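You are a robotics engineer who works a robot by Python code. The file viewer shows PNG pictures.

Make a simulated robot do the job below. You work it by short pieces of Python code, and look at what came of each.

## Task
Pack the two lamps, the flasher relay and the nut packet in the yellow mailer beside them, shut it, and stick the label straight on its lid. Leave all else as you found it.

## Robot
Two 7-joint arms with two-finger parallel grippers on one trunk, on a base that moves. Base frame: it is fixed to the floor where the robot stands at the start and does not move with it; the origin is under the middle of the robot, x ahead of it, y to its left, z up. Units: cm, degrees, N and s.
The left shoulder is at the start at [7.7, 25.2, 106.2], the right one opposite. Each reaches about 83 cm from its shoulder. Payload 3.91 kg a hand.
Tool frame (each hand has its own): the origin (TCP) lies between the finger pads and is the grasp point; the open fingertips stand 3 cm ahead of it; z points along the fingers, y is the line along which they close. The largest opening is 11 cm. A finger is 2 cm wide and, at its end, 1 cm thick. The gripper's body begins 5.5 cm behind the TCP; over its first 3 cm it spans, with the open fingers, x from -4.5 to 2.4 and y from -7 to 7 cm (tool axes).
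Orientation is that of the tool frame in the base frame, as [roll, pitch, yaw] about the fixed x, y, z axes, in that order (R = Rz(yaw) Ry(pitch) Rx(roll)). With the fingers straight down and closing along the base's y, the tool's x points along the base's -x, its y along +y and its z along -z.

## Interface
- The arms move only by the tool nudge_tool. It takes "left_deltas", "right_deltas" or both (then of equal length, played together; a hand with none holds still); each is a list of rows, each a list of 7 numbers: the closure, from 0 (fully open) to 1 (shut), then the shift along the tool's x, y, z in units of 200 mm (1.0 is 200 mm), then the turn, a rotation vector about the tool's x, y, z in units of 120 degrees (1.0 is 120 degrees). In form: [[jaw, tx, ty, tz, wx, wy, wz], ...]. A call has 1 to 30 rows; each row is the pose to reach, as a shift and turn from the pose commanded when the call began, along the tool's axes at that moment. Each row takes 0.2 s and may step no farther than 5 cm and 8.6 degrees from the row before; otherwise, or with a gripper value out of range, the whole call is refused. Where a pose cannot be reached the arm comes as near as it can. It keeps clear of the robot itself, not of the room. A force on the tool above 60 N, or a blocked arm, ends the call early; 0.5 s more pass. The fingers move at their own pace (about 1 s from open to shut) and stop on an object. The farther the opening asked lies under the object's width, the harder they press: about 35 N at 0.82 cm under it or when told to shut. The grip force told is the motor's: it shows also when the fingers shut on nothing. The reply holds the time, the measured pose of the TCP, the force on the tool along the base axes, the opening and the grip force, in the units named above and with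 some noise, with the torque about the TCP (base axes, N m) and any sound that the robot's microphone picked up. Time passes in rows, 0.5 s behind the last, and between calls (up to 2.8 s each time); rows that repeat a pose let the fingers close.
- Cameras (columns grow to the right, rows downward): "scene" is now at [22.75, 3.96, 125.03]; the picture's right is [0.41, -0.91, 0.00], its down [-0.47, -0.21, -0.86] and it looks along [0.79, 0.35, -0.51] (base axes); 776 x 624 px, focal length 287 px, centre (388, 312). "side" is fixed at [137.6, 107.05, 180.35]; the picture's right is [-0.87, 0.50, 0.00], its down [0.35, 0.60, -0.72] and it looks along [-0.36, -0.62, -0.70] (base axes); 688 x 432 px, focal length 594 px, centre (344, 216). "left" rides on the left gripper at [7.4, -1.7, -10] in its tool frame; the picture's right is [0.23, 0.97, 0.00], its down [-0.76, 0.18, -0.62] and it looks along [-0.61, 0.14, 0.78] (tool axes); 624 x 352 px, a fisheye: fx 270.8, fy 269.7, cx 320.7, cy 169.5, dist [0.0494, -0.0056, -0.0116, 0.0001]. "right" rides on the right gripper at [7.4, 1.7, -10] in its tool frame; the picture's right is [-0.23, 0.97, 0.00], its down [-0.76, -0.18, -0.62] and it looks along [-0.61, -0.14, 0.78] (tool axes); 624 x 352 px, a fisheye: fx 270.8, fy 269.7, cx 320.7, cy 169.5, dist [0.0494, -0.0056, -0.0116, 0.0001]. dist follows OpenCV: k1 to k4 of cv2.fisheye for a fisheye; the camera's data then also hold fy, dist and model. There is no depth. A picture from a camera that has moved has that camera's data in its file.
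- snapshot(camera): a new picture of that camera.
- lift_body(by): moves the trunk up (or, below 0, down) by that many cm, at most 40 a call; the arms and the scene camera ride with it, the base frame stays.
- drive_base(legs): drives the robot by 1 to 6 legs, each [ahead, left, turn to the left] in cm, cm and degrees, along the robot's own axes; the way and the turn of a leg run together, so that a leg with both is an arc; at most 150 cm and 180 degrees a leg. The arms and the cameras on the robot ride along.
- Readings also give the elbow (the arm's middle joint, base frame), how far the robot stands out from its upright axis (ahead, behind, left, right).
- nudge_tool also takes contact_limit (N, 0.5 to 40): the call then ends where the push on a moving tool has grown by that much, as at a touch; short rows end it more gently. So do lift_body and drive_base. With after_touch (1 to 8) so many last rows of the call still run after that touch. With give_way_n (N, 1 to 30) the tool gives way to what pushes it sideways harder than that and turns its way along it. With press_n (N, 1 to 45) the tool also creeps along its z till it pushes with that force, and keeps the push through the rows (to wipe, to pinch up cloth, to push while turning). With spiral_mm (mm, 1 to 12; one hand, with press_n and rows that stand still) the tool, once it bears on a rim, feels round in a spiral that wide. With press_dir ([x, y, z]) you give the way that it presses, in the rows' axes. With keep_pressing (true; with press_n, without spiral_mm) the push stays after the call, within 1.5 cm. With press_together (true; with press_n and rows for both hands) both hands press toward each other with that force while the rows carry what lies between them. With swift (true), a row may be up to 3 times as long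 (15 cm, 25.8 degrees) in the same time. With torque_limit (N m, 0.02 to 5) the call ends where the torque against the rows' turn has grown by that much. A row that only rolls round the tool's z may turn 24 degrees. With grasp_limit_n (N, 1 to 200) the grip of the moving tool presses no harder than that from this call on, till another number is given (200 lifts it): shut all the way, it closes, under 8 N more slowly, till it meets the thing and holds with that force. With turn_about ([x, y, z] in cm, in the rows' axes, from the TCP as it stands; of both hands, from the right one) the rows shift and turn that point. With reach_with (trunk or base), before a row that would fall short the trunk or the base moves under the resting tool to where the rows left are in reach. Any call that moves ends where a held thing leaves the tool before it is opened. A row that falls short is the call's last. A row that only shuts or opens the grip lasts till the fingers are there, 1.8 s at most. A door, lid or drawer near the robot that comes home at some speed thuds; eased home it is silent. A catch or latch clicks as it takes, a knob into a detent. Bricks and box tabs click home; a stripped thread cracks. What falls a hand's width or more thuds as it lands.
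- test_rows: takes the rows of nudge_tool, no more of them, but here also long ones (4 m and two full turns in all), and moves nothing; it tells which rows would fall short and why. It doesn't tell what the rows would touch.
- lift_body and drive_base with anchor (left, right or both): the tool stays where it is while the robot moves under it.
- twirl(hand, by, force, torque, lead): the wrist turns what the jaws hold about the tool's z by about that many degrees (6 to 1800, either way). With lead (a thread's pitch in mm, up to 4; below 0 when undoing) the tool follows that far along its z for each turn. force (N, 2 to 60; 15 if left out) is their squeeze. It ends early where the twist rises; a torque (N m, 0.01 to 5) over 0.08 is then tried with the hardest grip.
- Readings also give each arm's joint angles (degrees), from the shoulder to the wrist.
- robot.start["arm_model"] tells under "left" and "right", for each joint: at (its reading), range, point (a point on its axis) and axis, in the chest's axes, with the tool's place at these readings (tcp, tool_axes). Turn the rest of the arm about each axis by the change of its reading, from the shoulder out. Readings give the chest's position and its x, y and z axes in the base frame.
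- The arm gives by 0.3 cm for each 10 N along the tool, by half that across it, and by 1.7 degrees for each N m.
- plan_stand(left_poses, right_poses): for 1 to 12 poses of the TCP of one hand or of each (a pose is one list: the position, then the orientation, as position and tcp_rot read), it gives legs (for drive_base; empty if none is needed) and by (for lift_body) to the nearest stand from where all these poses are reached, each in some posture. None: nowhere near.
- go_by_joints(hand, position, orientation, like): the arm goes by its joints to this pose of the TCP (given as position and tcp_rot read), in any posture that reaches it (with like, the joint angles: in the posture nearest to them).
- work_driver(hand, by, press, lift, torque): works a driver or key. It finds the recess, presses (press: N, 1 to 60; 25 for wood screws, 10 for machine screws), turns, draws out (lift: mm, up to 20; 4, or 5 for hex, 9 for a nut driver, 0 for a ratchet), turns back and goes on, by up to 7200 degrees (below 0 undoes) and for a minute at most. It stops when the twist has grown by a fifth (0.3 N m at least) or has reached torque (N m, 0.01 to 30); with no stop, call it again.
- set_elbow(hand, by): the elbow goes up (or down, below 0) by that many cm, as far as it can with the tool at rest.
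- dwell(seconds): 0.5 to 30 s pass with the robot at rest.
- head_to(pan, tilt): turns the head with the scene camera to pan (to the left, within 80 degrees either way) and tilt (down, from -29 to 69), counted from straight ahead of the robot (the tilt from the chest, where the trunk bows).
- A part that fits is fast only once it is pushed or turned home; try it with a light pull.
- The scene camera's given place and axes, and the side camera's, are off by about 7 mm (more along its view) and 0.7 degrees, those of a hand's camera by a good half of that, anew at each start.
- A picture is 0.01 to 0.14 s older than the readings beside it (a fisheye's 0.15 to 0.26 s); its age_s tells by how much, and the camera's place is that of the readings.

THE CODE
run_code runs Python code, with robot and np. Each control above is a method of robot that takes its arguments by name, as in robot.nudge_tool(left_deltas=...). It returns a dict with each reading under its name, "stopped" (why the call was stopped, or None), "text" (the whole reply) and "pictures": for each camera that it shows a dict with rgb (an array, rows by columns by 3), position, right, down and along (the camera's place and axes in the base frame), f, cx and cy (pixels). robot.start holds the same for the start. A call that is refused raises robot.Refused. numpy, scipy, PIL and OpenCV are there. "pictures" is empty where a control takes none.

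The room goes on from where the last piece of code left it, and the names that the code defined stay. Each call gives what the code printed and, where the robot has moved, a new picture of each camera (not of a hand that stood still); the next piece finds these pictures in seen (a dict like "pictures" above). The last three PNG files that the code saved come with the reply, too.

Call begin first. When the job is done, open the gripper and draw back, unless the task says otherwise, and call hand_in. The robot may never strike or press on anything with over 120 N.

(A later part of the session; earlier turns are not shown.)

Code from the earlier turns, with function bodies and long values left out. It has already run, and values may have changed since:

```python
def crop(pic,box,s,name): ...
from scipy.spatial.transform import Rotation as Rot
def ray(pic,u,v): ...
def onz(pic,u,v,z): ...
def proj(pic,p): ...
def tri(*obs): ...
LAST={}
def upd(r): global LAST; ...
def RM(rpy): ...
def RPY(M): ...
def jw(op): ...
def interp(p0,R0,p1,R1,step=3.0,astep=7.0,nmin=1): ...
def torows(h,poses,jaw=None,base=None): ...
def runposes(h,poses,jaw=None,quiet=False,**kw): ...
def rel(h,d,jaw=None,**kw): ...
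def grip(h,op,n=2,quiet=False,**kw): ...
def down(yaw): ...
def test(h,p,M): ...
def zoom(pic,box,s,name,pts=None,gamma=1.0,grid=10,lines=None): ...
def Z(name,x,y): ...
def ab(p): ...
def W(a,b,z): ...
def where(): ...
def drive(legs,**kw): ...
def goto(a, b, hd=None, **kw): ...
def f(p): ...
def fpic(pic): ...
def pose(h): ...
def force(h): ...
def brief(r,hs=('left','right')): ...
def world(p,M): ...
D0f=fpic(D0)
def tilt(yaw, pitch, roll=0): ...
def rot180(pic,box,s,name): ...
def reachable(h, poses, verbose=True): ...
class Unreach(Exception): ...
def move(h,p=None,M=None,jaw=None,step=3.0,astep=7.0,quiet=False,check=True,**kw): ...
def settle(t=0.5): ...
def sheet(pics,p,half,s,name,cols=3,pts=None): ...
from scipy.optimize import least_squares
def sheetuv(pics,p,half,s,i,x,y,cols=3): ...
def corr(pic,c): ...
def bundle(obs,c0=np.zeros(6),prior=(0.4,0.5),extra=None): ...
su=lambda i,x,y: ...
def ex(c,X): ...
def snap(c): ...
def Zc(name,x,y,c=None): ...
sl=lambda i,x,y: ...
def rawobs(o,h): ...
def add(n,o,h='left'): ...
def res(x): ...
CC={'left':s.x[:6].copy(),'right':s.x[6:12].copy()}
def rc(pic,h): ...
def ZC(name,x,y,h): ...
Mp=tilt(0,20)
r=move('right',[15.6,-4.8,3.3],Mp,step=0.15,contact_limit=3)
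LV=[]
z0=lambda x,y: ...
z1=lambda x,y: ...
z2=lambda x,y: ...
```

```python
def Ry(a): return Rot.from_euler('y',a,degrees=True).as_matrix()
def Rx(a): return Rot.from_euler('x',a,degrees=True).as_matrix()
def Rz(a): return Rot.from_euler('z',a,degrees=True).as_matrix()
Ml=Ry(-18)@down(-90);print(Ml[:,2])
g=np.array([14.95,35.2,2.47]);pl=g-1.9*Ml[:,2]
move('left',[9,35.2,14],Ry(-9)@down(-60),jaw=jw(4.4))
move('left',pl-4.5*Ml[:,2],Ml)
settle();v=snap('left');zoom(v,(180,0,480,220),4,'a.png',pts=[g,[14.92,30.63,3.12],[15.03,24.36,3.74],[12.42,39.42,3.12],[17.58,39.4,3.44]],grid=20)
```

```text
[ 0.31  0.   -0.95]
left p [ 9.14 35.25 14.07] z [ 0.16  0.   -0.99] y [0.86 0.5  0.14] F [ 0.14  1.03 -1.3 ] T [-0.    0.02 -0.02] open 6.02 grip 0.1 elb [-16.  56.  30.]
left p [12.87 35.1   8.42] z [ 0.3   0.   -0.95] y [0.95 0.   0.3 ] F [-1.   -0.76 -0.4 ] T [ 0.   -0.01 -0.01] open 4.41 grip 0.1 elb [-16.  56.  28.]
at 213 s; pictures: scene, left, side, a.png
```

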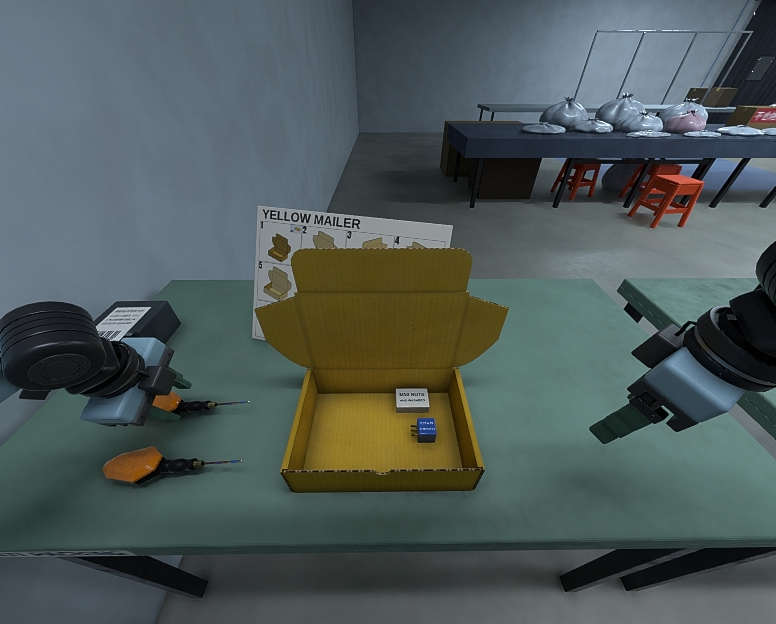

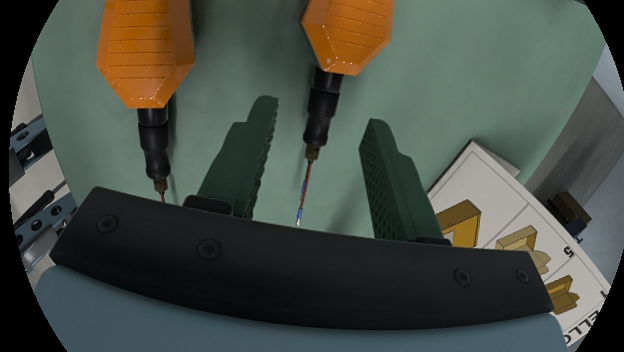

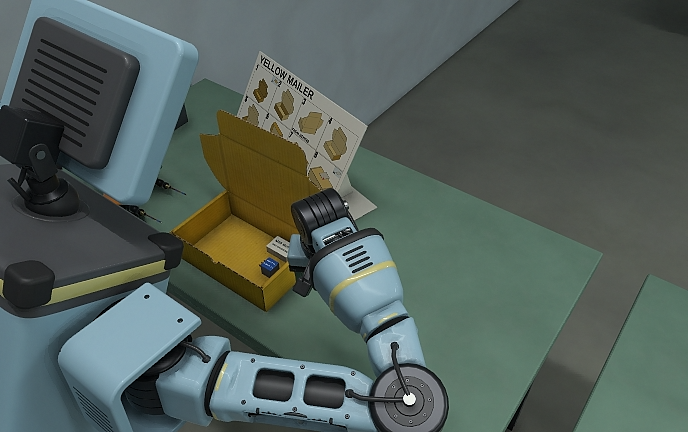

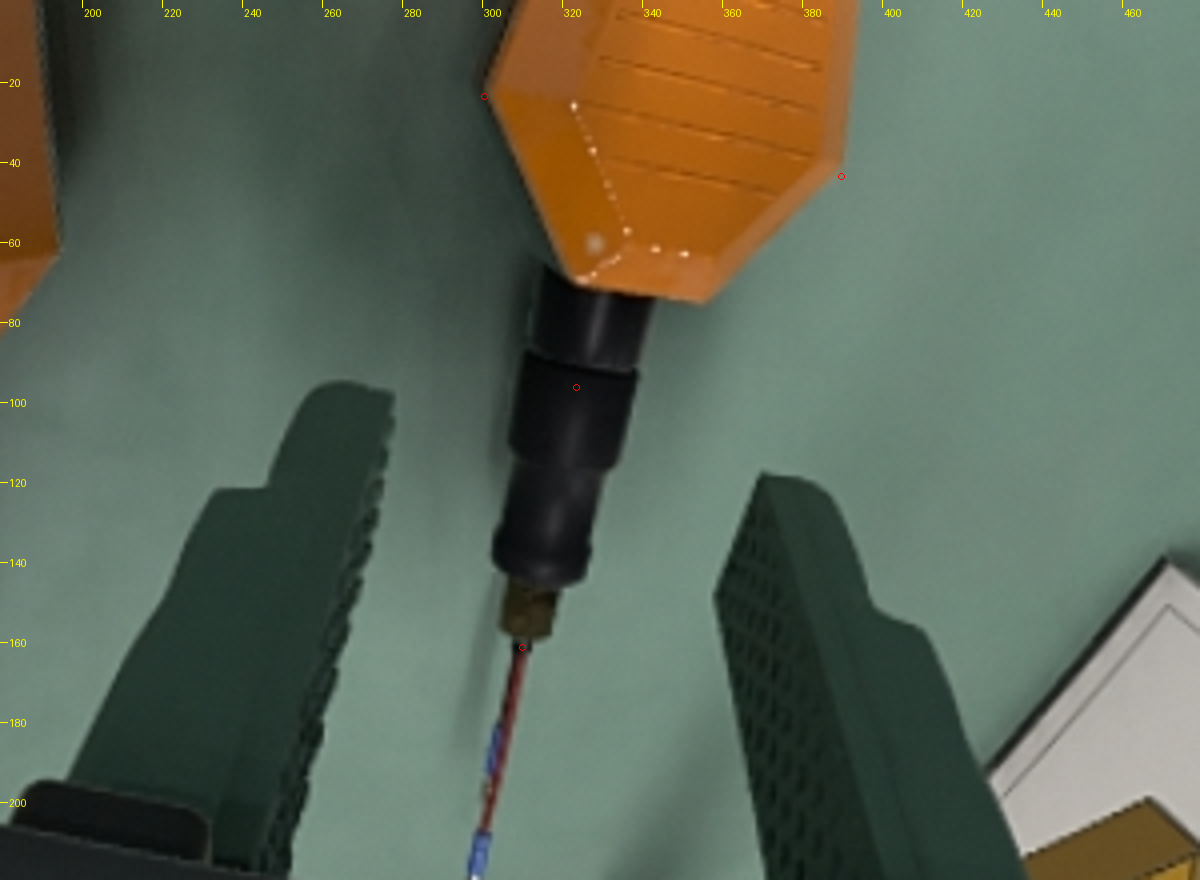

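```python
move('left',pl,Ml,step=1,contact_limit=4)
grip('left',0,n=3,grasp_limit_n=25)
v0=snap('left');pgl=pose('left')[0]
rel('left',[0,0,5],step=1.5);settle()
v1=snap('left')
zoom(v0,(180,0,480,220),3,'a.png',grid=20);zoom(v1,(180,0,480,220),3,'b.png',grid=20)
```

```text
left p [14.46 35.28  4.19] z [ 0.31  0.   -0.95] y [0.95 0.   0.31] F [ 0.54 -0.02  0.3 ] T [ 0.01  0.   -0.02] open 4.41 grip 0.0 elb [-15.  55.  28.]
left p [14.36 35.27  4.54] z [ 0.32  0.   -0.95] y [0.95 0.   0.32] F [0.25 0.55 0.2 ] T [ 0.04 -0.02 -0.02] open 1.73 grip 20.4 elb [-15.  55.  27.]
left p [14.5  35.44  9.38] z [ 0.32  0.   -0.95] y [0.95 0.   0.32] F [-0.31 -0.19 -0.6 ] T [-0.03  0.   -0.02] open 1.73 grip 20.6 elb [-15.  55.  29.]
at 219 s; pictures: scene, left, side, a.png, b.png
```

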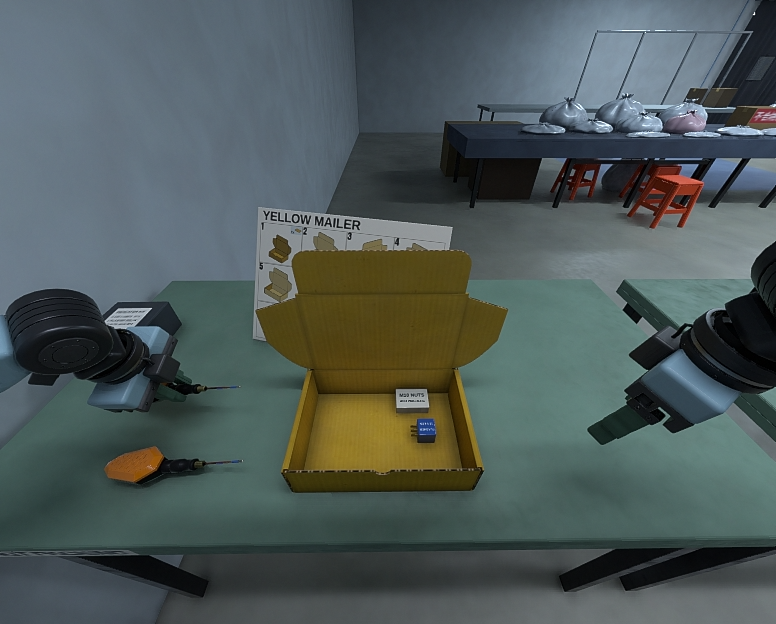

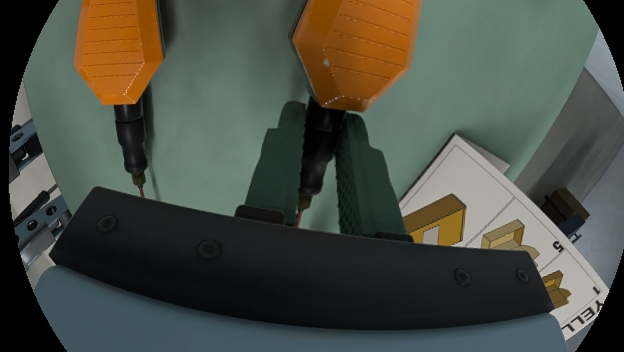

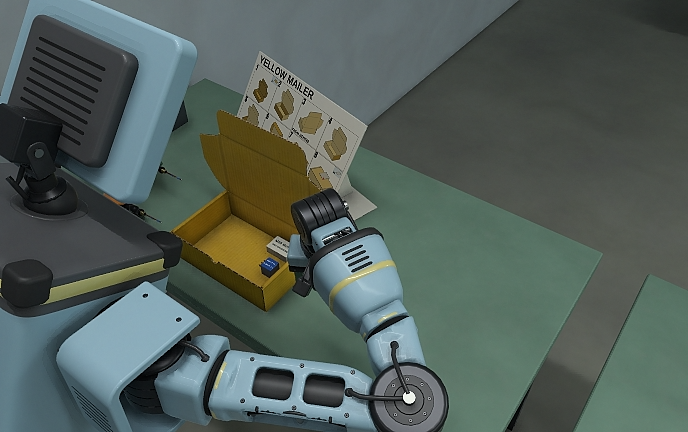

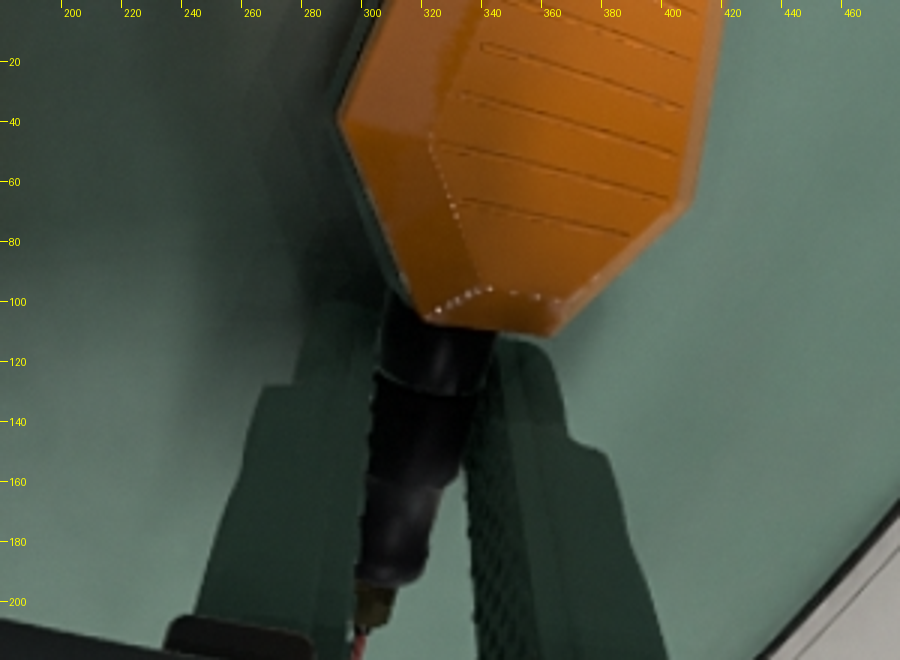

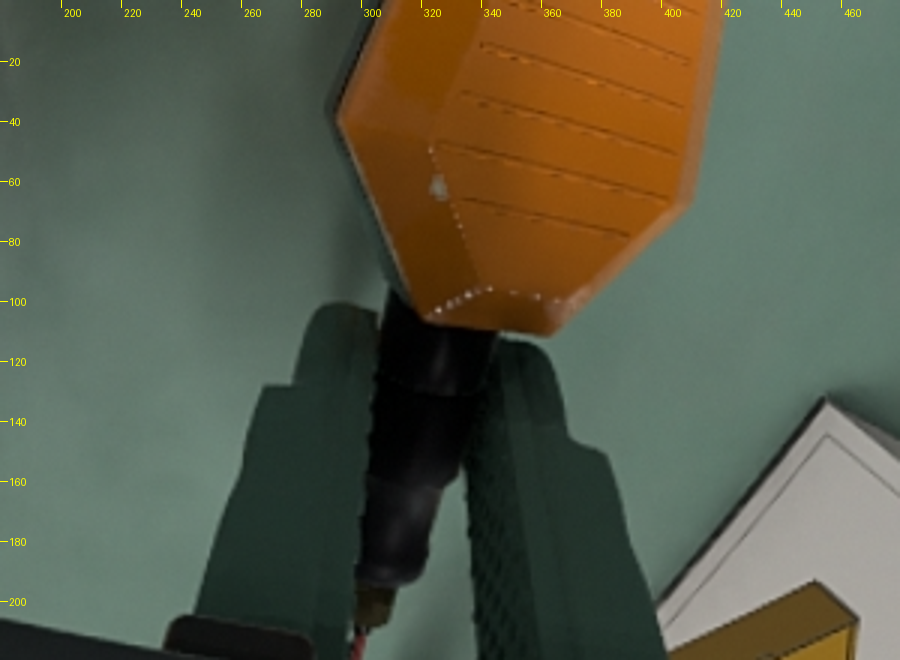

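```python
move('left',[11,35,15],Ml)
move('left',[11,0.3,15],Ml)
move('left',[12.65,0.3,9],Ml,step=1.5,contact_limit=4);settle()
v=snap('left');S=snap('scene')
zoom(S,(260,330,520,510),5,'a.png',grid=20)
```

```text
left p [10.96 34.84 15.05] z [ 0.31 -0.   -0.95] y [0.95 0.   0.31] F [ 0.17  0.14 -0.8 ] T [-0.01 -0.   -0.02] open 1.73 grip 21.0 elb [-17.  56.  30.]
left p [11.04  0.45 15.21] z [ 0.31 -0.   -0.95] y [ 0.95 -0.    0.31] F [ 0.37 -0.39 -0.5 ] T [-0.03  0.01  0.01] open 1.73 grip 20.9 elb [ 4. 31. 30.]
left p [12.51  0.28  9.03] z [ 0.31 -0.   -0.95] y [ 0.95 -0.    0.31] F [-0.19  0.31 -0.5 ] T [-0.03 -0.03 -0.01] open 1.73 grip 20.5 elb [ 3. 31. 26.]
at 226 s; pictures: scene, left, side, a.png
```

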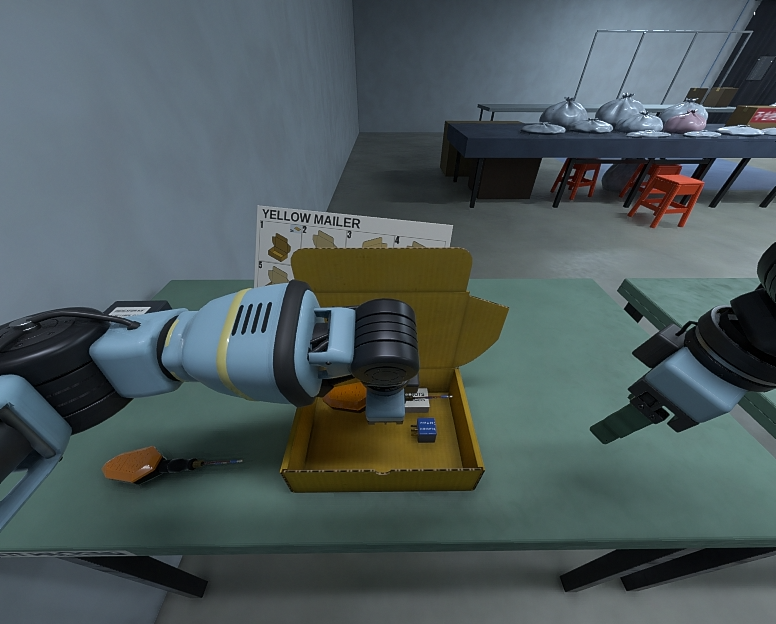

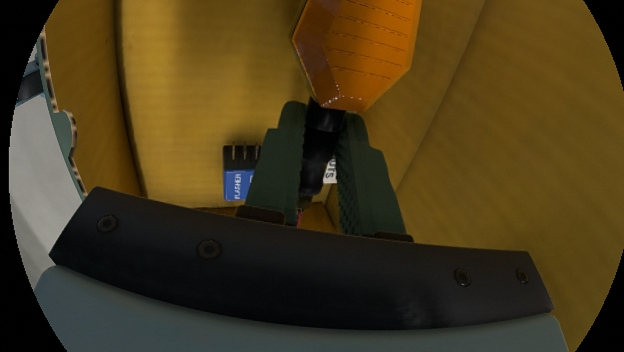

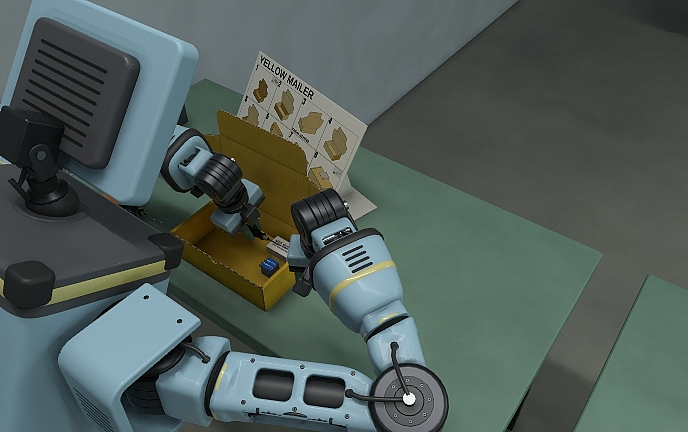

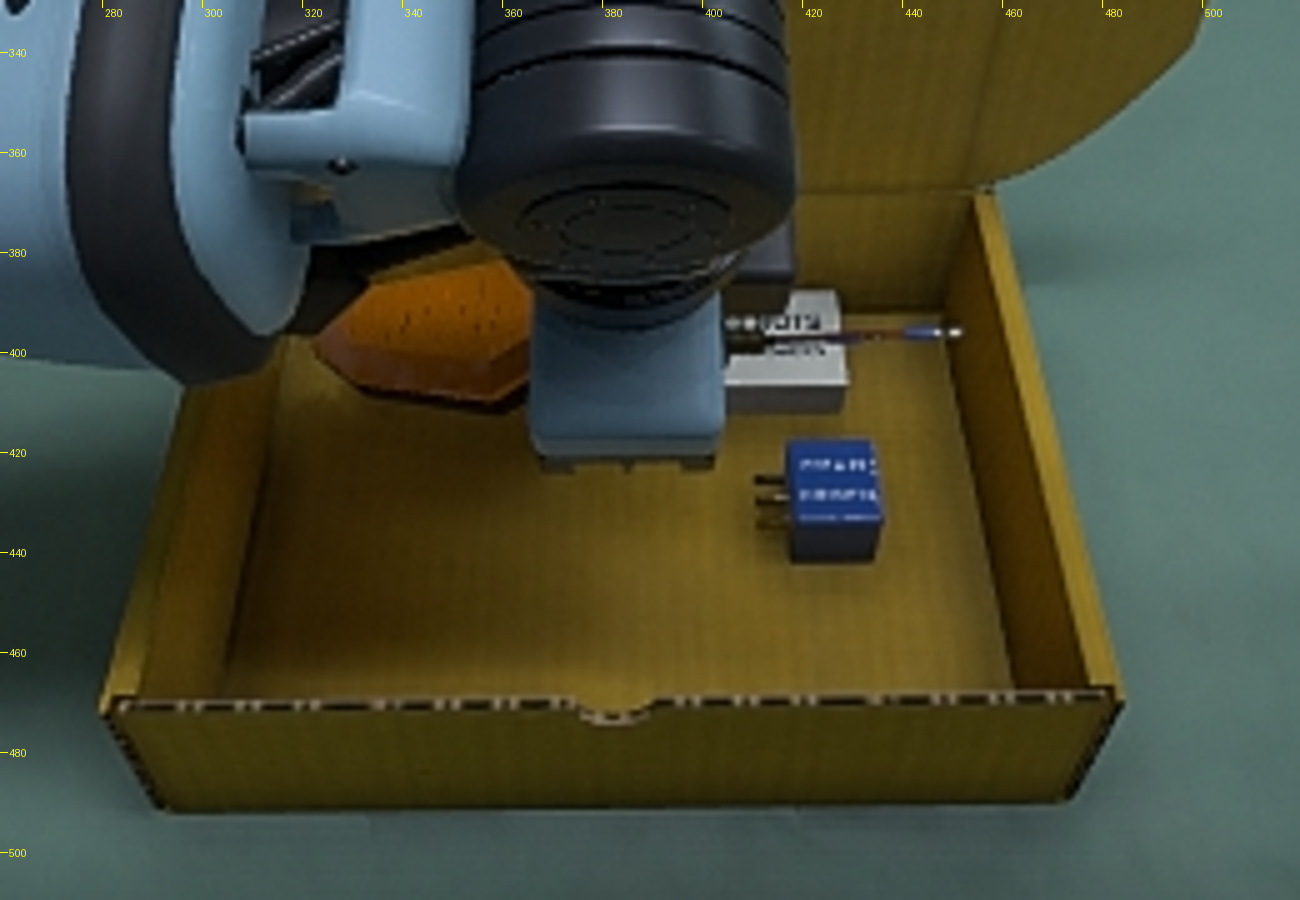

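```python
move('left',[12.7,0.3,5.8],Ml,step=1,contact_limit=3)
r=move('left',[12.7,0.3,4.3],Ml,step=0.12,contact_limit=2)
p=pose('left')[0]
if p[2]<5.2:
    grip('left',3.6,n=2)
    move('left',p-10*Ml[:,2],Ml,step=2)
    move('left',[5,20,18],down(-90));settle()
```

```text
left p [12.74  0.15  5.72] z [ 0.31  0.   -0.95] y [0.95 0.   0.31] F [-0.18  0.08 -1.2 ] T [-0.01  0.03  0.  ] open 1.73 grip 20.5 elb [ 3. 31. 25.]
STOPPED: stopped in row 11 (left hand): the force on the tool changed by as much as was asked; the commanded pose now lies on the row's line, as far along as the tool got
left p [12.62  0.36  4.7 ] z [ 0.31  0.   -0.95] y [0.95 0.   0.31] F [1.56 0.29 0.2 ] T [ 0.02  0.01 -0.03] open 1.73 grip 21.2 elb [ 3. 31. 24.]
left p [12.62  0.36  4.7 ] z [ 0.31  0.   -0.95] y [0.95 0.   0.31] F [-0.24 -0.77 -0.1 ] T [-0.   -0.01 -0.01] open 3.58 grip 0.1 elb [ 3. 31. 24.]
left p [ 9.69  0.51 14.07] z [ 0.31 -0.01 -0.95] y [0.95 0.   0.31] F [-0.9   0.19 -0.6 ] T [-0.01  0.02 -0.01] open 3.58 grip 0.0 elb [ 4. 32. 29.]
left p [ 4.85 19.93 18.3 ] z [-0.  0. -1.] y [ 1. -0. -0.] F [0.16 0.36 0.  ] T [ 0.01  0.   -0.01] open 3.58 grip 0.1 elb [-5. 48. 30.]
at 235 s; pictures: scene, left, side
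```

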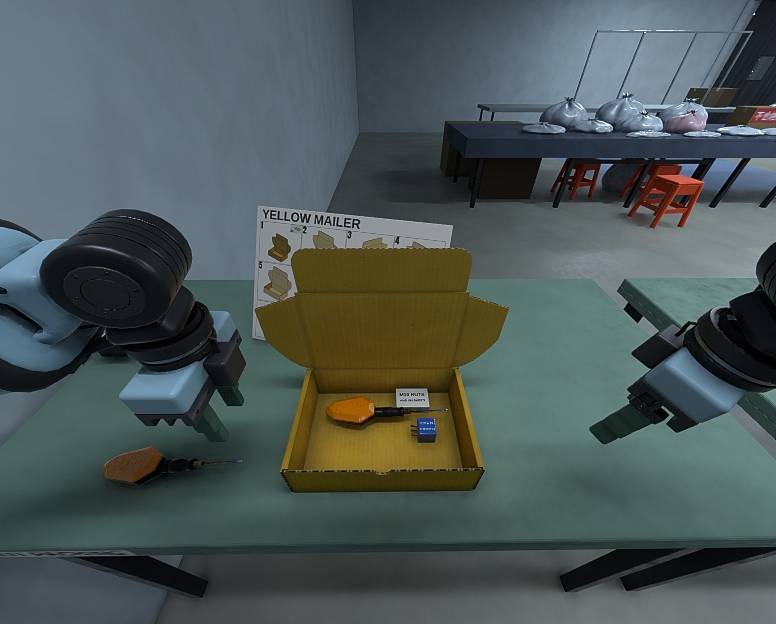

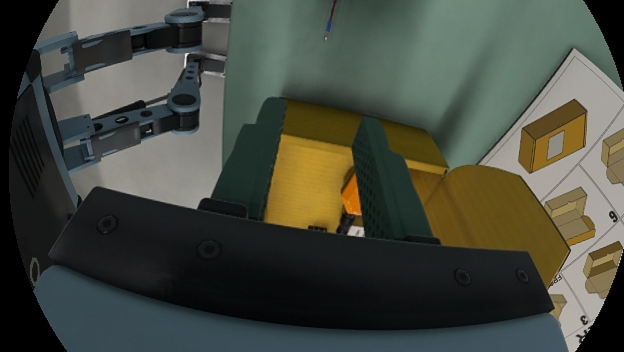

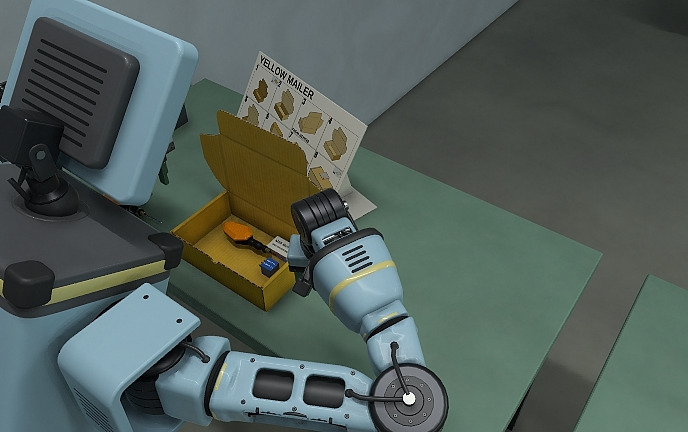

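```python
Mb=down(-90);g=np.array([4.82,32.7,2.5]);pl=g+[0,0,1.7]
move('left',[4.82,32.7,13],Mb,jaw=jw(4.4))
move('left',pl+[0,0,4.5],Mb);settle()
v=snap('left');zoom(v,(180,0,480,220),4,'a.png',pts=[g,[4.86,28.07,3.08],[4.86,21.89,3.81],[2.26,36.91,3.17],[7.4,36.88,3.47]],grid=20)
```

```text
left p [ 4.86 32.7  12.93] z [-0.  0. -1.] y [ 1.   -0.01 -0.  ] F [0.31 0.19 0.2 ] T [-0.02 -0.    0.  ] open 4.39 grip 0.0 elb [-15.  55.  29.]
left p [ 4.92 32.83  8.7 ] z [ 0. -0. -1.] y [1. 0. 0.] F [ 1.05  0.62 -0.4 ] T [0.01 0.   0.  ] open 4.39 grip 0.1 elb [-16.  55.  28.]
at 238 s; pictures: scene, left, side, a.png
```

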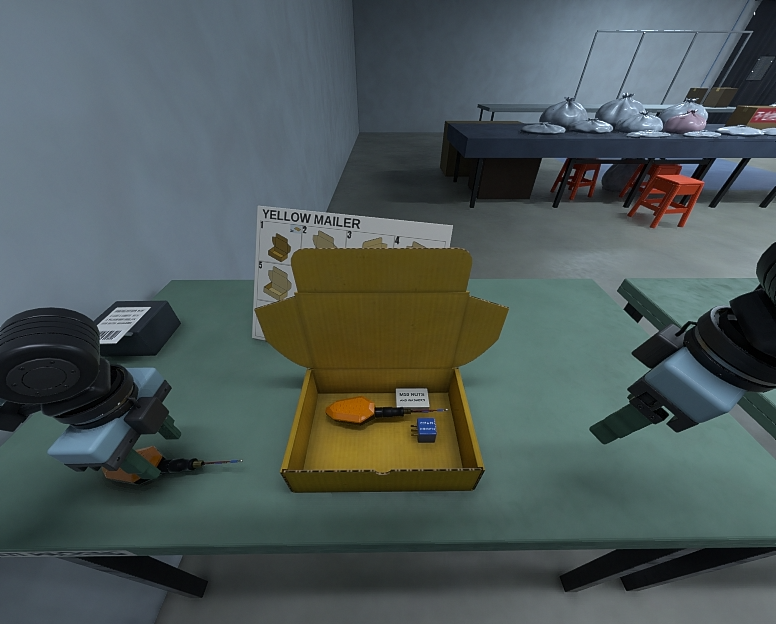

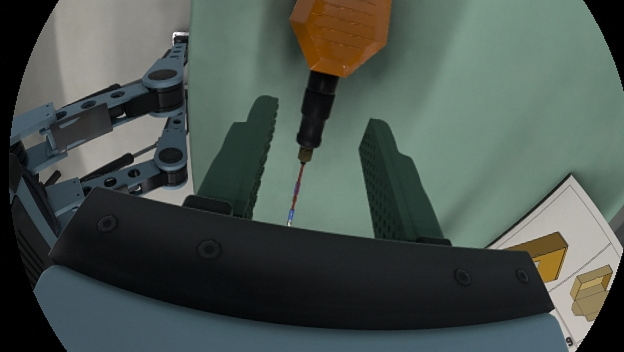

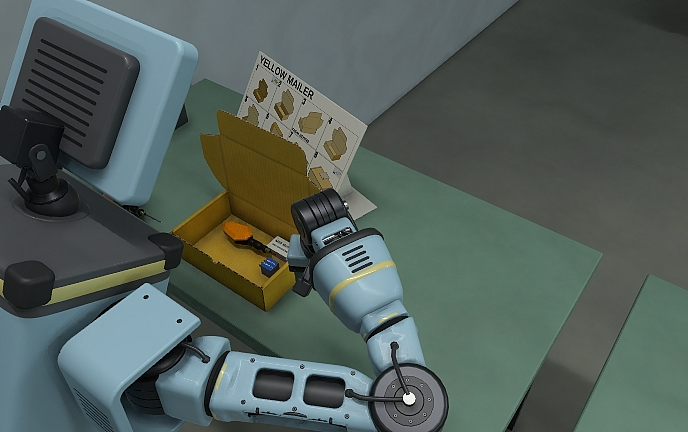

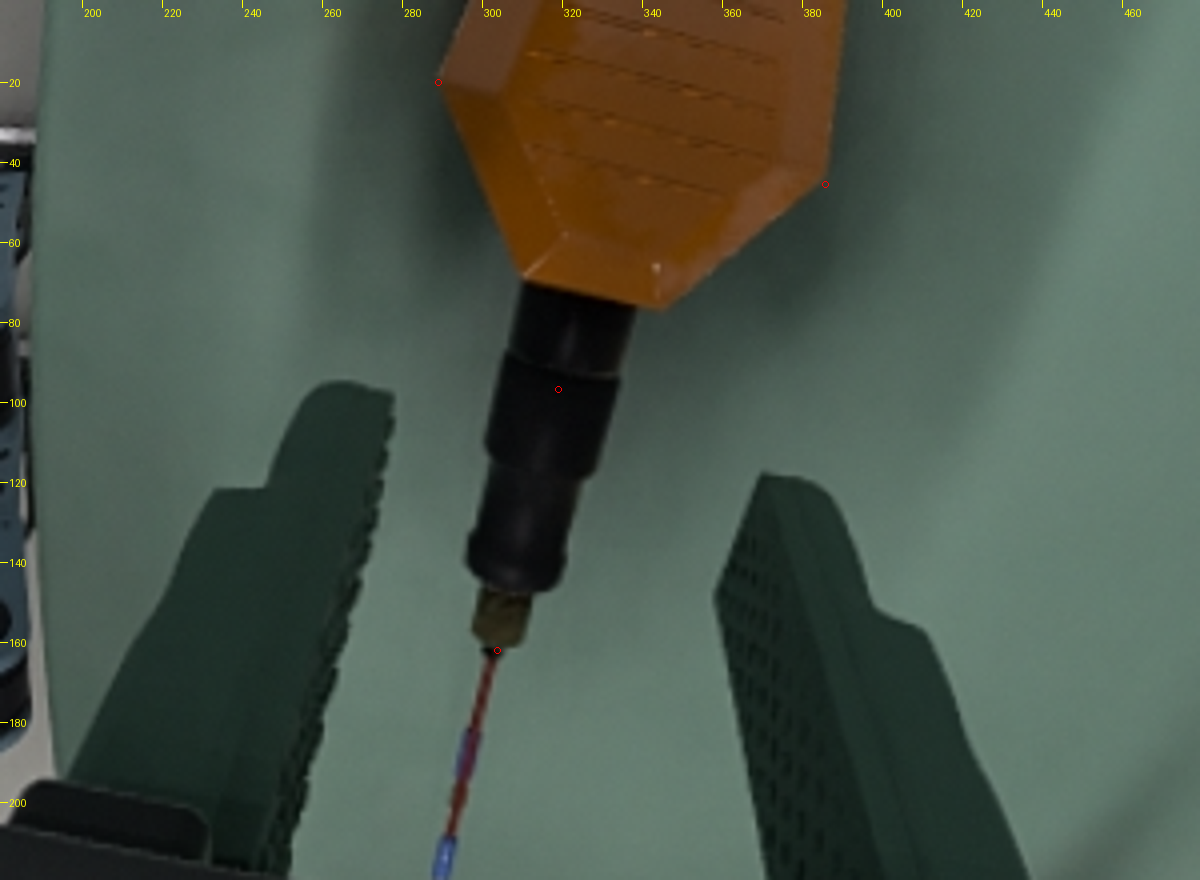

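```python
move('left',pl,Mb,step=1,contact_limit=4)
grip('left',0,n=3,grasp_limit_n=25)
pgl=pose('left')[0]
move('left',[5.5,32.7,15],Mb,step=2)
assert 1.3<LAST['left_opening']<2.2
move('left',[7.7,0.3,15],Mb)
move('left',[7.7,0.3,8],Mb,step=1.5,contact_limit=4);settle()
```

```text
left p [ 4.8  32.54  4.23] z [ 0. -0. -1.] y [1. 0. 0.] F [0.26 0.1  0.7 ] T [-0.01  0.    0.04] open 4.39 grip 0.0 elb [-16.  55.  27.]
left p [ 4.81 32.54  4.21] z [ 0.   -0.01 -1.  ] y [ 1.    0.01 -0.  ] F [-0.26 -0.1   0.6 ] T [ 0.    0.01 -0.01] open 1.74 grip 21.1 elb [-16.  56.  26.]
left p [ 5.47 32.67 14.91] z [-0.  0. -1.] y [ 1.  0. -0.] F [-0.27  0.12 -0.3 ] T [-0.    0.01  0.02] open 1.74 grip 21.3 elb [-15.  55.  30.]
left p [ 7.72  0.45 15.  ] z [-0.  0. -1.] y [ 1. -0. -0.] F [ 0.68  1.01 -0.3 ] T [-0.    0.02  0.02] open 1.74 grip 21.5 elb [ 4. 30. 29.]
left p [7.58 0.24 7.93] z [-0.  0. -1.] y [ 1. -0. -0.] F [ 0.37 -0.39 -0.7 ] T [0.01 0.03 0.02] open 1.74 grip 21.0 elb [ 3. 30. 25.]
at 250 s; pictures: scene, left, side
```

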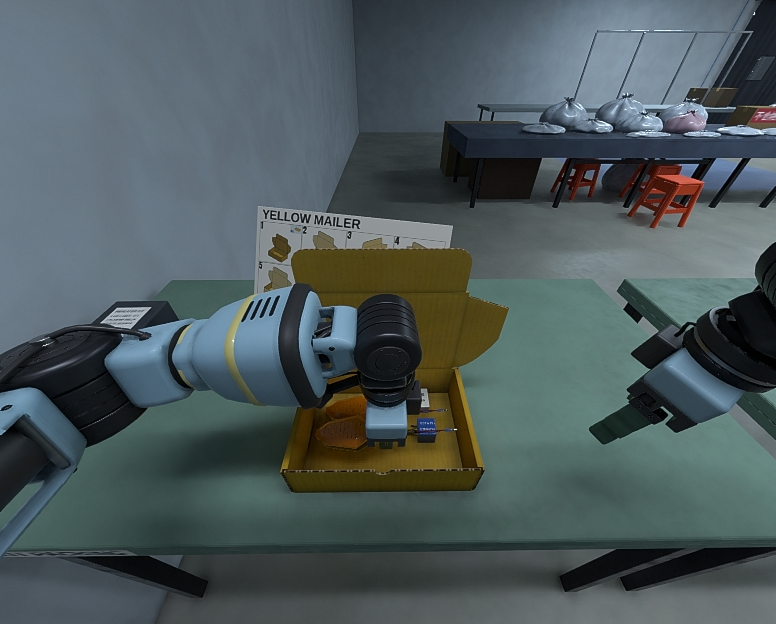

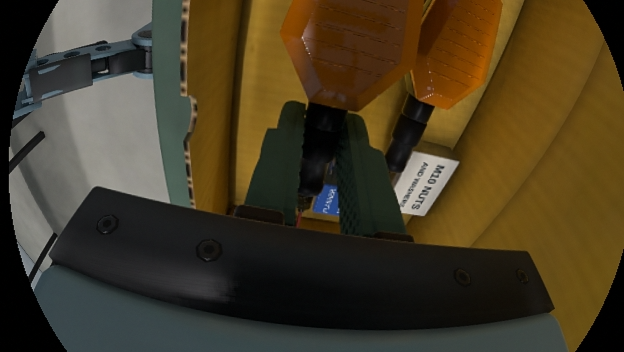

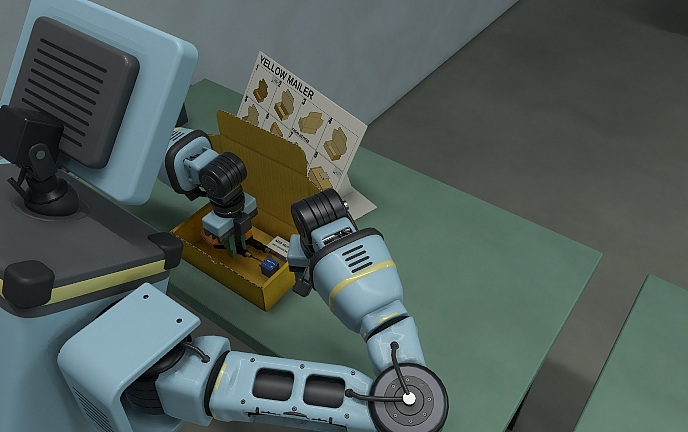

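```python
move('left',[7.6,0.15,5.6],Mb,step=1,contact_limit=3)
r=move('left',[7.6,0.15,4.1],Mb,step=0.12,contact_limit=2)
p=pose('left')[0]
if p[2]<5.0:
    grip('left',3.6,n=2)
    move('left',p+[0,0,10],Mb,step=2)
    move('left',[4,28,22],down(-70));settle()
    S=snap('scene');zoom(S,(240,230,540,510),4,'a.png',grid=20)
```

```text
left p [7.52 0.03 5.6 ] z [ 0.01  0.   -1.  ] y [1.   0.   0.01] F [-0.08 -0.18 -0.6 ] T [-0.07 -0.   -0.01] open 1.74 grip 21.0 elb [ 3. 30. 24.]
STOPPED: stopped in row 13 (left hand): the force on the tool changed by as much as was asked; the commanded pose now lies on the row's line, as far along as the tool got
left p [7.74 0.12 4.41] z [ 0. -0. -1.] y [ 1. -0.  0.] F [0.7  0.34 0.3 ] T [-0.01  0.    0.01] open 1.74 grip 20.7 elb [ 3. 31. 23.]
left p [7.74 0.12 4.41] z [ 0. -0. -1.] y [ 1. -0.  0.] F [-0.55  0.25  0.4 ] T [ 0.02 -0.01 -0.02] open 3.63 grip 0.1 elb [ 3. 31. 23.]
left p [ 7.64  0.22 14.5 ] z [ 0. -0. -1.] y [ 1. -0.  0.] F [-0.53 -0.2  -0.2 ] T [-0.02 -0.02  0.  ] open 3.63 grip 0.1 elb [ 4. 30. 28.]
left p [ 3.95 27.98 22.12] z [-0.  0. -1.] y [ 0.94  0.34 -0.  ] F [0.41 0.91 0.  ] T [-0.03 -0.02 -0.02] open 3.63 grip 0.1 elb [-11.  53.  32.]
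at 259 s; pictures: scene, left, side, a.png
```

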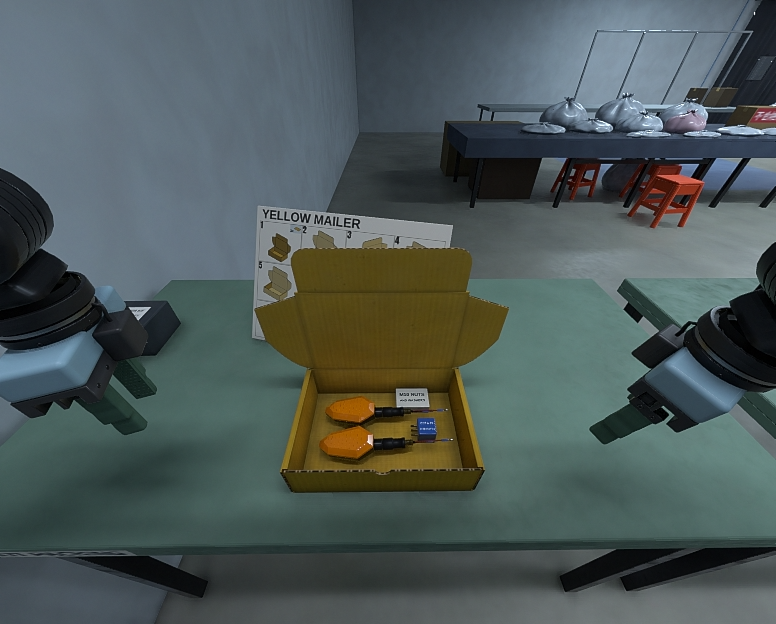

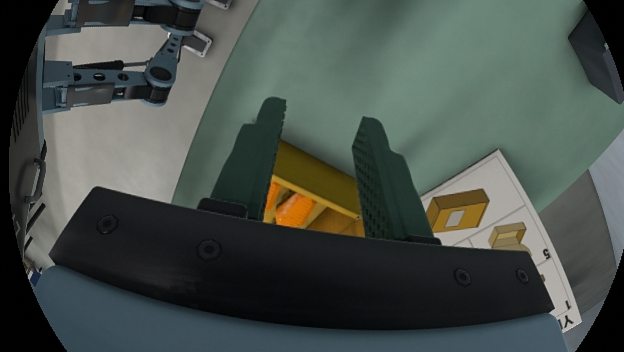

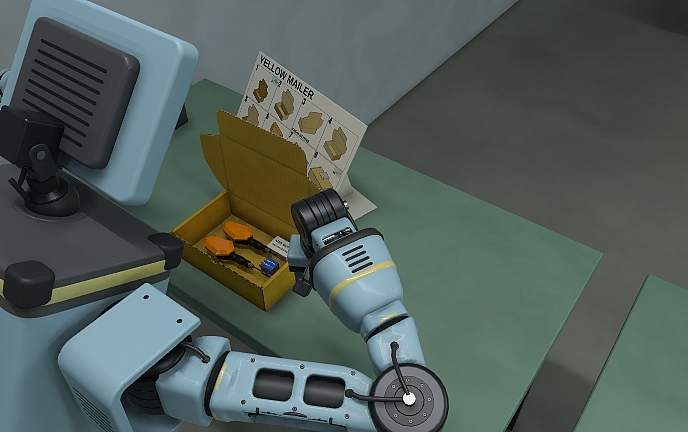

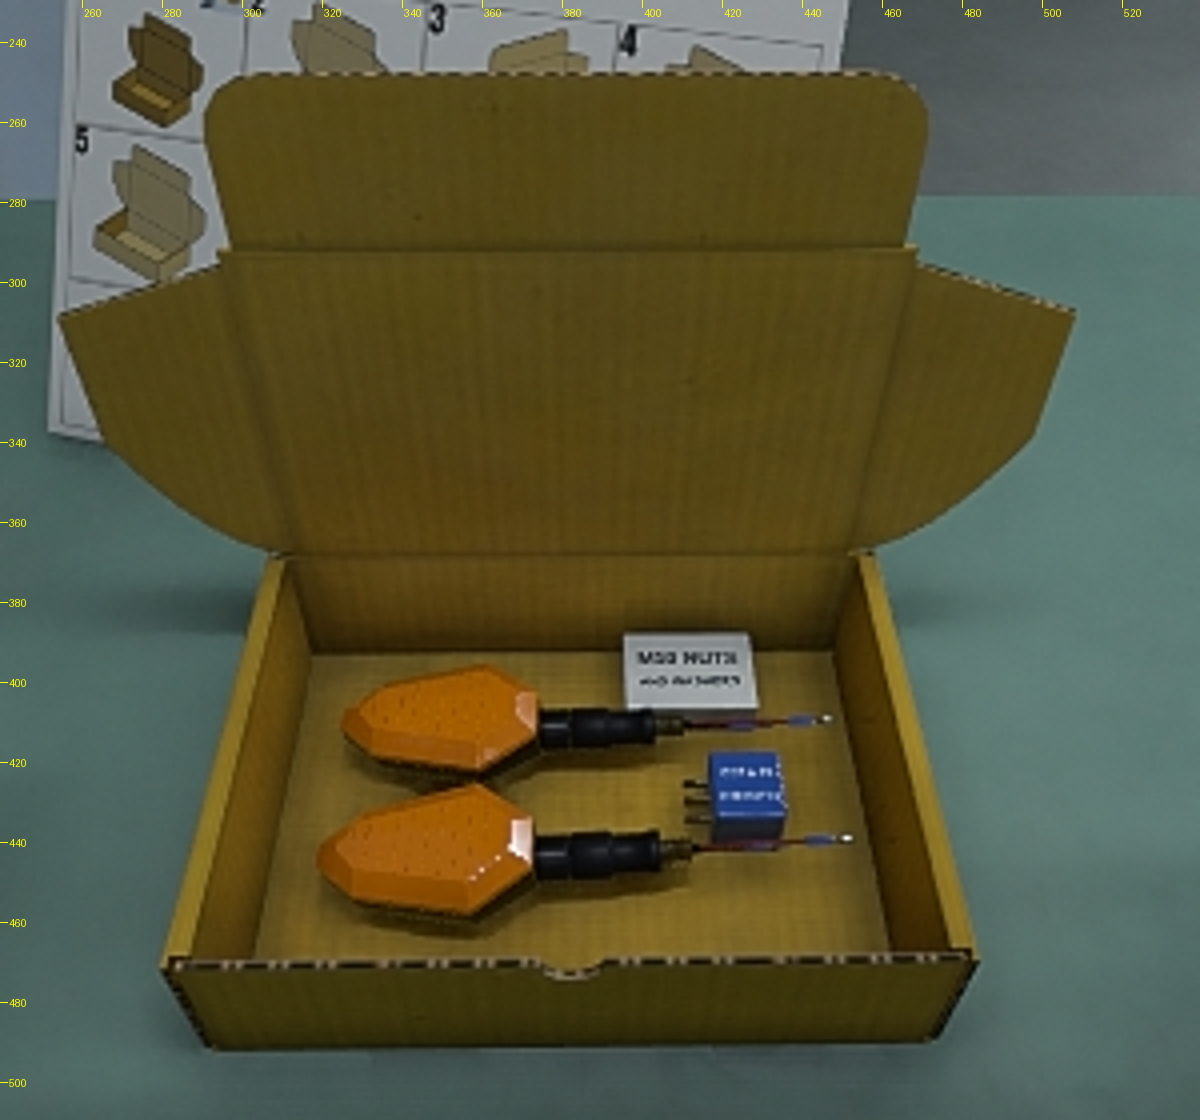

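```python
def fitcam(pts,prior=(1.0,1.0)):
    pic=pts[0][1][0]
    def r(c): 
        q=corr(pic,c); return np.concatenate([proj(q,p)-[o[1],o[2]] for p,o in pts]+[c[:3]/prior[0]*.5,c[3:]/prior[1]*.5])
    s=least_squares(r,np.zeros(6));print('rms',np.sqrt(np.mean(s.fun[:-6]**2)),s.x);return s.x
za=lambda x,y:Z('a.png',x,y)
KP=dict(FRt=[1.56,-13.16,7.71],FLt=[1.6,14.41,7.71],BLi=[18.89,13.27,.33],BRi=[18.83,-12.5,.32],fLt=[19.04,19.66,21.66],fRt=[18.95,-18.6,21.66],fLm=[19.02,19.67,15.12],fRm=[18.93,-18.6,15.12],FLb=[1.6,14.41,0],FRb=[1.56,-13.16,0])
cS=fitcam([(KP[k],za(*uv)) for k,uv in dict(FRt=(980,962),FLt=(161,968),BLi=(312,655),BRi=(832,652),fLt=(57,316),fRt=(1077,314),fLm=(105,440),fRm=(1033,437),FLb=(210,1050),FRb=(936,1041)).items()])
Sc=corr(S,cS)
def onplane(o,p0,n):
    oo,d=ray(*o);n=np.array(n,float);return oo+d*((np.array(p0)-oo)@n)/(d@n)
for k,uv in dict(hingeL=(290,556),hingeR=(852,554),creaseL=(235,258),creaseR=(903,255),creaseL2=(285,520),creaseR2=(858,520),lidL=(217,251),lidR=(917,249),tuckLb=(231,250),tuckRb=(905,247),tuckLm=(204,120),tuckRm=(929,115),tuckTop=(560,76),flapLroot=(220,266),flapRroot=(920,265),cL1=(200,525),cL2=(150,485),cR1=(945,522)).items():
    o=za(*uv);print(k,onplane((Sc,o[1],o[2]),[18.9,0,0],[1,0,0]))
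zb=lambda x,y:(D0f,x/5+160-.5,y/5+100-.5)
cD=fitcam([(KP[k],zb(*uv)) for k,uv in dict(FLt=(50,662),FRt=(514,943),FLb=(82,772),FRb=(530,1058),BLi=(358,568),fRt=(876,503),fLt=(198,171),fRm=(880,622)).items()],prior=(2,1))
Dc=corr(D0f,cD)
for k,uv in dict(lidL=(295,168),lidR=(738,382),tuckTop=(500,135),crease=(748,500)).items():
    o=zb(*uv);print(k,onplane((Dc,o[1],o[2]),[18.9,0,0],[1,0,0]))
CC['scene']=cS;CC['side']=cD
def snap(c):
    r=robot.snapshot(camera=c); raw=fpic(r['pictures'][c])
    if c in('left','right'): raw['tool']=pose(c)
    q=corr(raw,CC[c]); q['raw']=raw
    return q
print('board',tri((Sc,257,206),(Dc,260,51)),tri((Sc,452.5,225.5),(Dc,367.5,126)),onz(Sc,252,338,0.2),onz(Dc,376.5,207,0.2),onz(Dc,318,241,0.2))
```

```text
rms 0.4691272370145377 [-0.8  -0.1   0.22 -0.01  0.92 -0.01]
hingeL [18.9  13.25  7.85]
hingeR [ 18.9  -12.16   7.69]
creaseL [18.9  12.57 24.45]
creaseR [ 18.9  -11.4   24.51]
creaseL2 [18.9  13.08 10.3 ]
creaseR2 [ 18.9  -12.07  10.03]
lidL [18.9  13.15 24.76]
lidR [ 18.9  -11.86  24.78]
tuckLb [18.9  12.65 24.8 ]
tuckRb [ 18.9  -11.41  24.87]
tuckLm [18.9  12.52 30.02]
tuckRm [ 18.9  -11.21  30.21]
tuckTop [18.9   0.91 31.6 ]
flapLroot [18.9  13.17 24.09]
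flapRroot [ 18.9  -12.1   24.06]
cL1 [18.9  16.82 10.01]
cL2 [18.9  18.38 12.59]
cR1 [ 18.9  -15.97   9.85]
rms 0.40631368439077464 [-0.45  0.05 -1.43  0.18  0.03  0.06]
lidL [18.9  12.75 24.77]
lidR [ 18.9  -11.82  24.73]
tuckTop [18.9  -0.07 31.83]
crease [ 18.9  -12.    18.44]
board (array([49.97, 28.25, 25.81]), [0.0, 0.0]) (array([ 38.47, -13.06,  26.23]), [0.1, 0.1]) [34.38 31.47  0.2 ] [ 41.86 -14.33   0.2 ] [24.03 -9.66  0.2 ]
at 259 s; pictures: none, as the robot has not moved
```

```python
BOX=dict(x=19.02,y=0.55,yaw=0.0,al=90.,t=0.,L=0.,R=0.)
HZ=7.7;LL=17.1;TD=6.85
def lidpt(b,u,v,w=0.):
    a=np.radians(b['al']);U=np.array([-np.cos(a),0,np.sin(a)]);Wv=np.array([-np.sin(a),0,-np.cos(a)])
    return np.array([b['x'],b['y'],0])+Rz(b['yaw'])@(np.array([0,0,HZ])+U*u+np.array([0,v,0])+Wv*w)
def boxpt(b,x,y,z): return np.array([b['x'],b['y'],0])+Rz(b['yaw'])@np.array([x,y,z])
def tuckpt(b,d,v,n=0.):
    a=np.radians(b['t']);return lidpt(b,LL+d*np.cos(a)+n*np.sin(a),v,d*np.sin(a)-n*np.cos(a))
def sidept(b,s,u,v,n=0.):
    # s=+1 left, -1 right; (u,v) flat coordinates, v>0; n outward
    a=np.radians(b['L' if s>0 else 'R']);c0=np.array([0,12.65]);e=np.array([17.1,-0.62]);e=e/np.linalg.norm(e);m=np.array([-e[1],e[0]])
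    q=np.array([u,v])-c0;al,d=q@e,q@m
    r=c0+e*al+m*(d*np.cos(a)+n*np.sin(a))
    return lidpt(b,r[0],s*r[1],d*np.sin(a)-n*np.cos(a))
SF=[(0.1,12.65),(0.3,13.6),(2.2,16.35),(4.9,17.9),(7.42,19.13),(13.96,19.13),(16.4,12.6)]
def model(b):
    ln=[[boxpt(b,*q) for q in [(0.13,13.8,HZ),(-17.45,13.8,HZ),(-17.45,-13.75,HZ),(0.13,-13.75,HZ)]],
        [boxpt(b,*q) for q in [(-17.45,13.8,HZ),(-17.45,13.8,0),(-17.45,-13.75,0),(-17.45,-13.75,HZ)]],
        [lidpt(b,*q) for q in [(0,12.65),(LL,12.03),(LL,-12.03),(0,-12.65),(0,12.65)]],
        [tuckpt(b,*q) for q in [(0,12.03),(5.3,11.87),(6.4,11.4),(TD,10.3),(TD,-10.3),(6.4,-11.4),(5.3,-11.87),(0,-12.03)]]]
    for s in(1,-1): ln.append([sidept(b,s,*q) for q in SF])
    return ln
Mh=tilt(-90,55);tiph=np.array([19.02,10.8,20.5]);ph=tiph-3*Mh[:,2];print(ph,Mh[:,2],Mh[:,0])
move('left',[9,27,30],tilt(-90,30),jaw=jw(4))
move('left',ph-9*Mh[:,2],Mh);settle()
v=snap('left');zoom(v,(60,0,560,260),3,'a.png',grid=40,lines=model(BOX))
S=snap('scene');zoom(S,(200,200,540,510),3.5,'b.png',grid=20,lines=model(BOX))
```

```text
[19.02 13.26 22.22] [ 0.   -0.82 -0.57] [-0.    0.57 -0.82]
left p [ 8.89 26.81 30.05] z [ 0.   -0.5  -0.87] y [1. 0. 0.] F [-0.36 -0.06 -0.5 ] T [ 0.04 -0.02  0.  ] open 4.07 grip 0.0 elb [-12.  54.  32.]
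left p [19.28 20.71 27.23] z [-0.   -0.82 -0.58] y [ 1.    0.   -0.01] F [-0.1   0.26 -0.9 ] T [ 0.01 -0.04  0.  ] open 4.07 grip 0.1 elb [-6. 50. 28.]
at 263 s; pictures: scene, left, side, a.png, b.png
```

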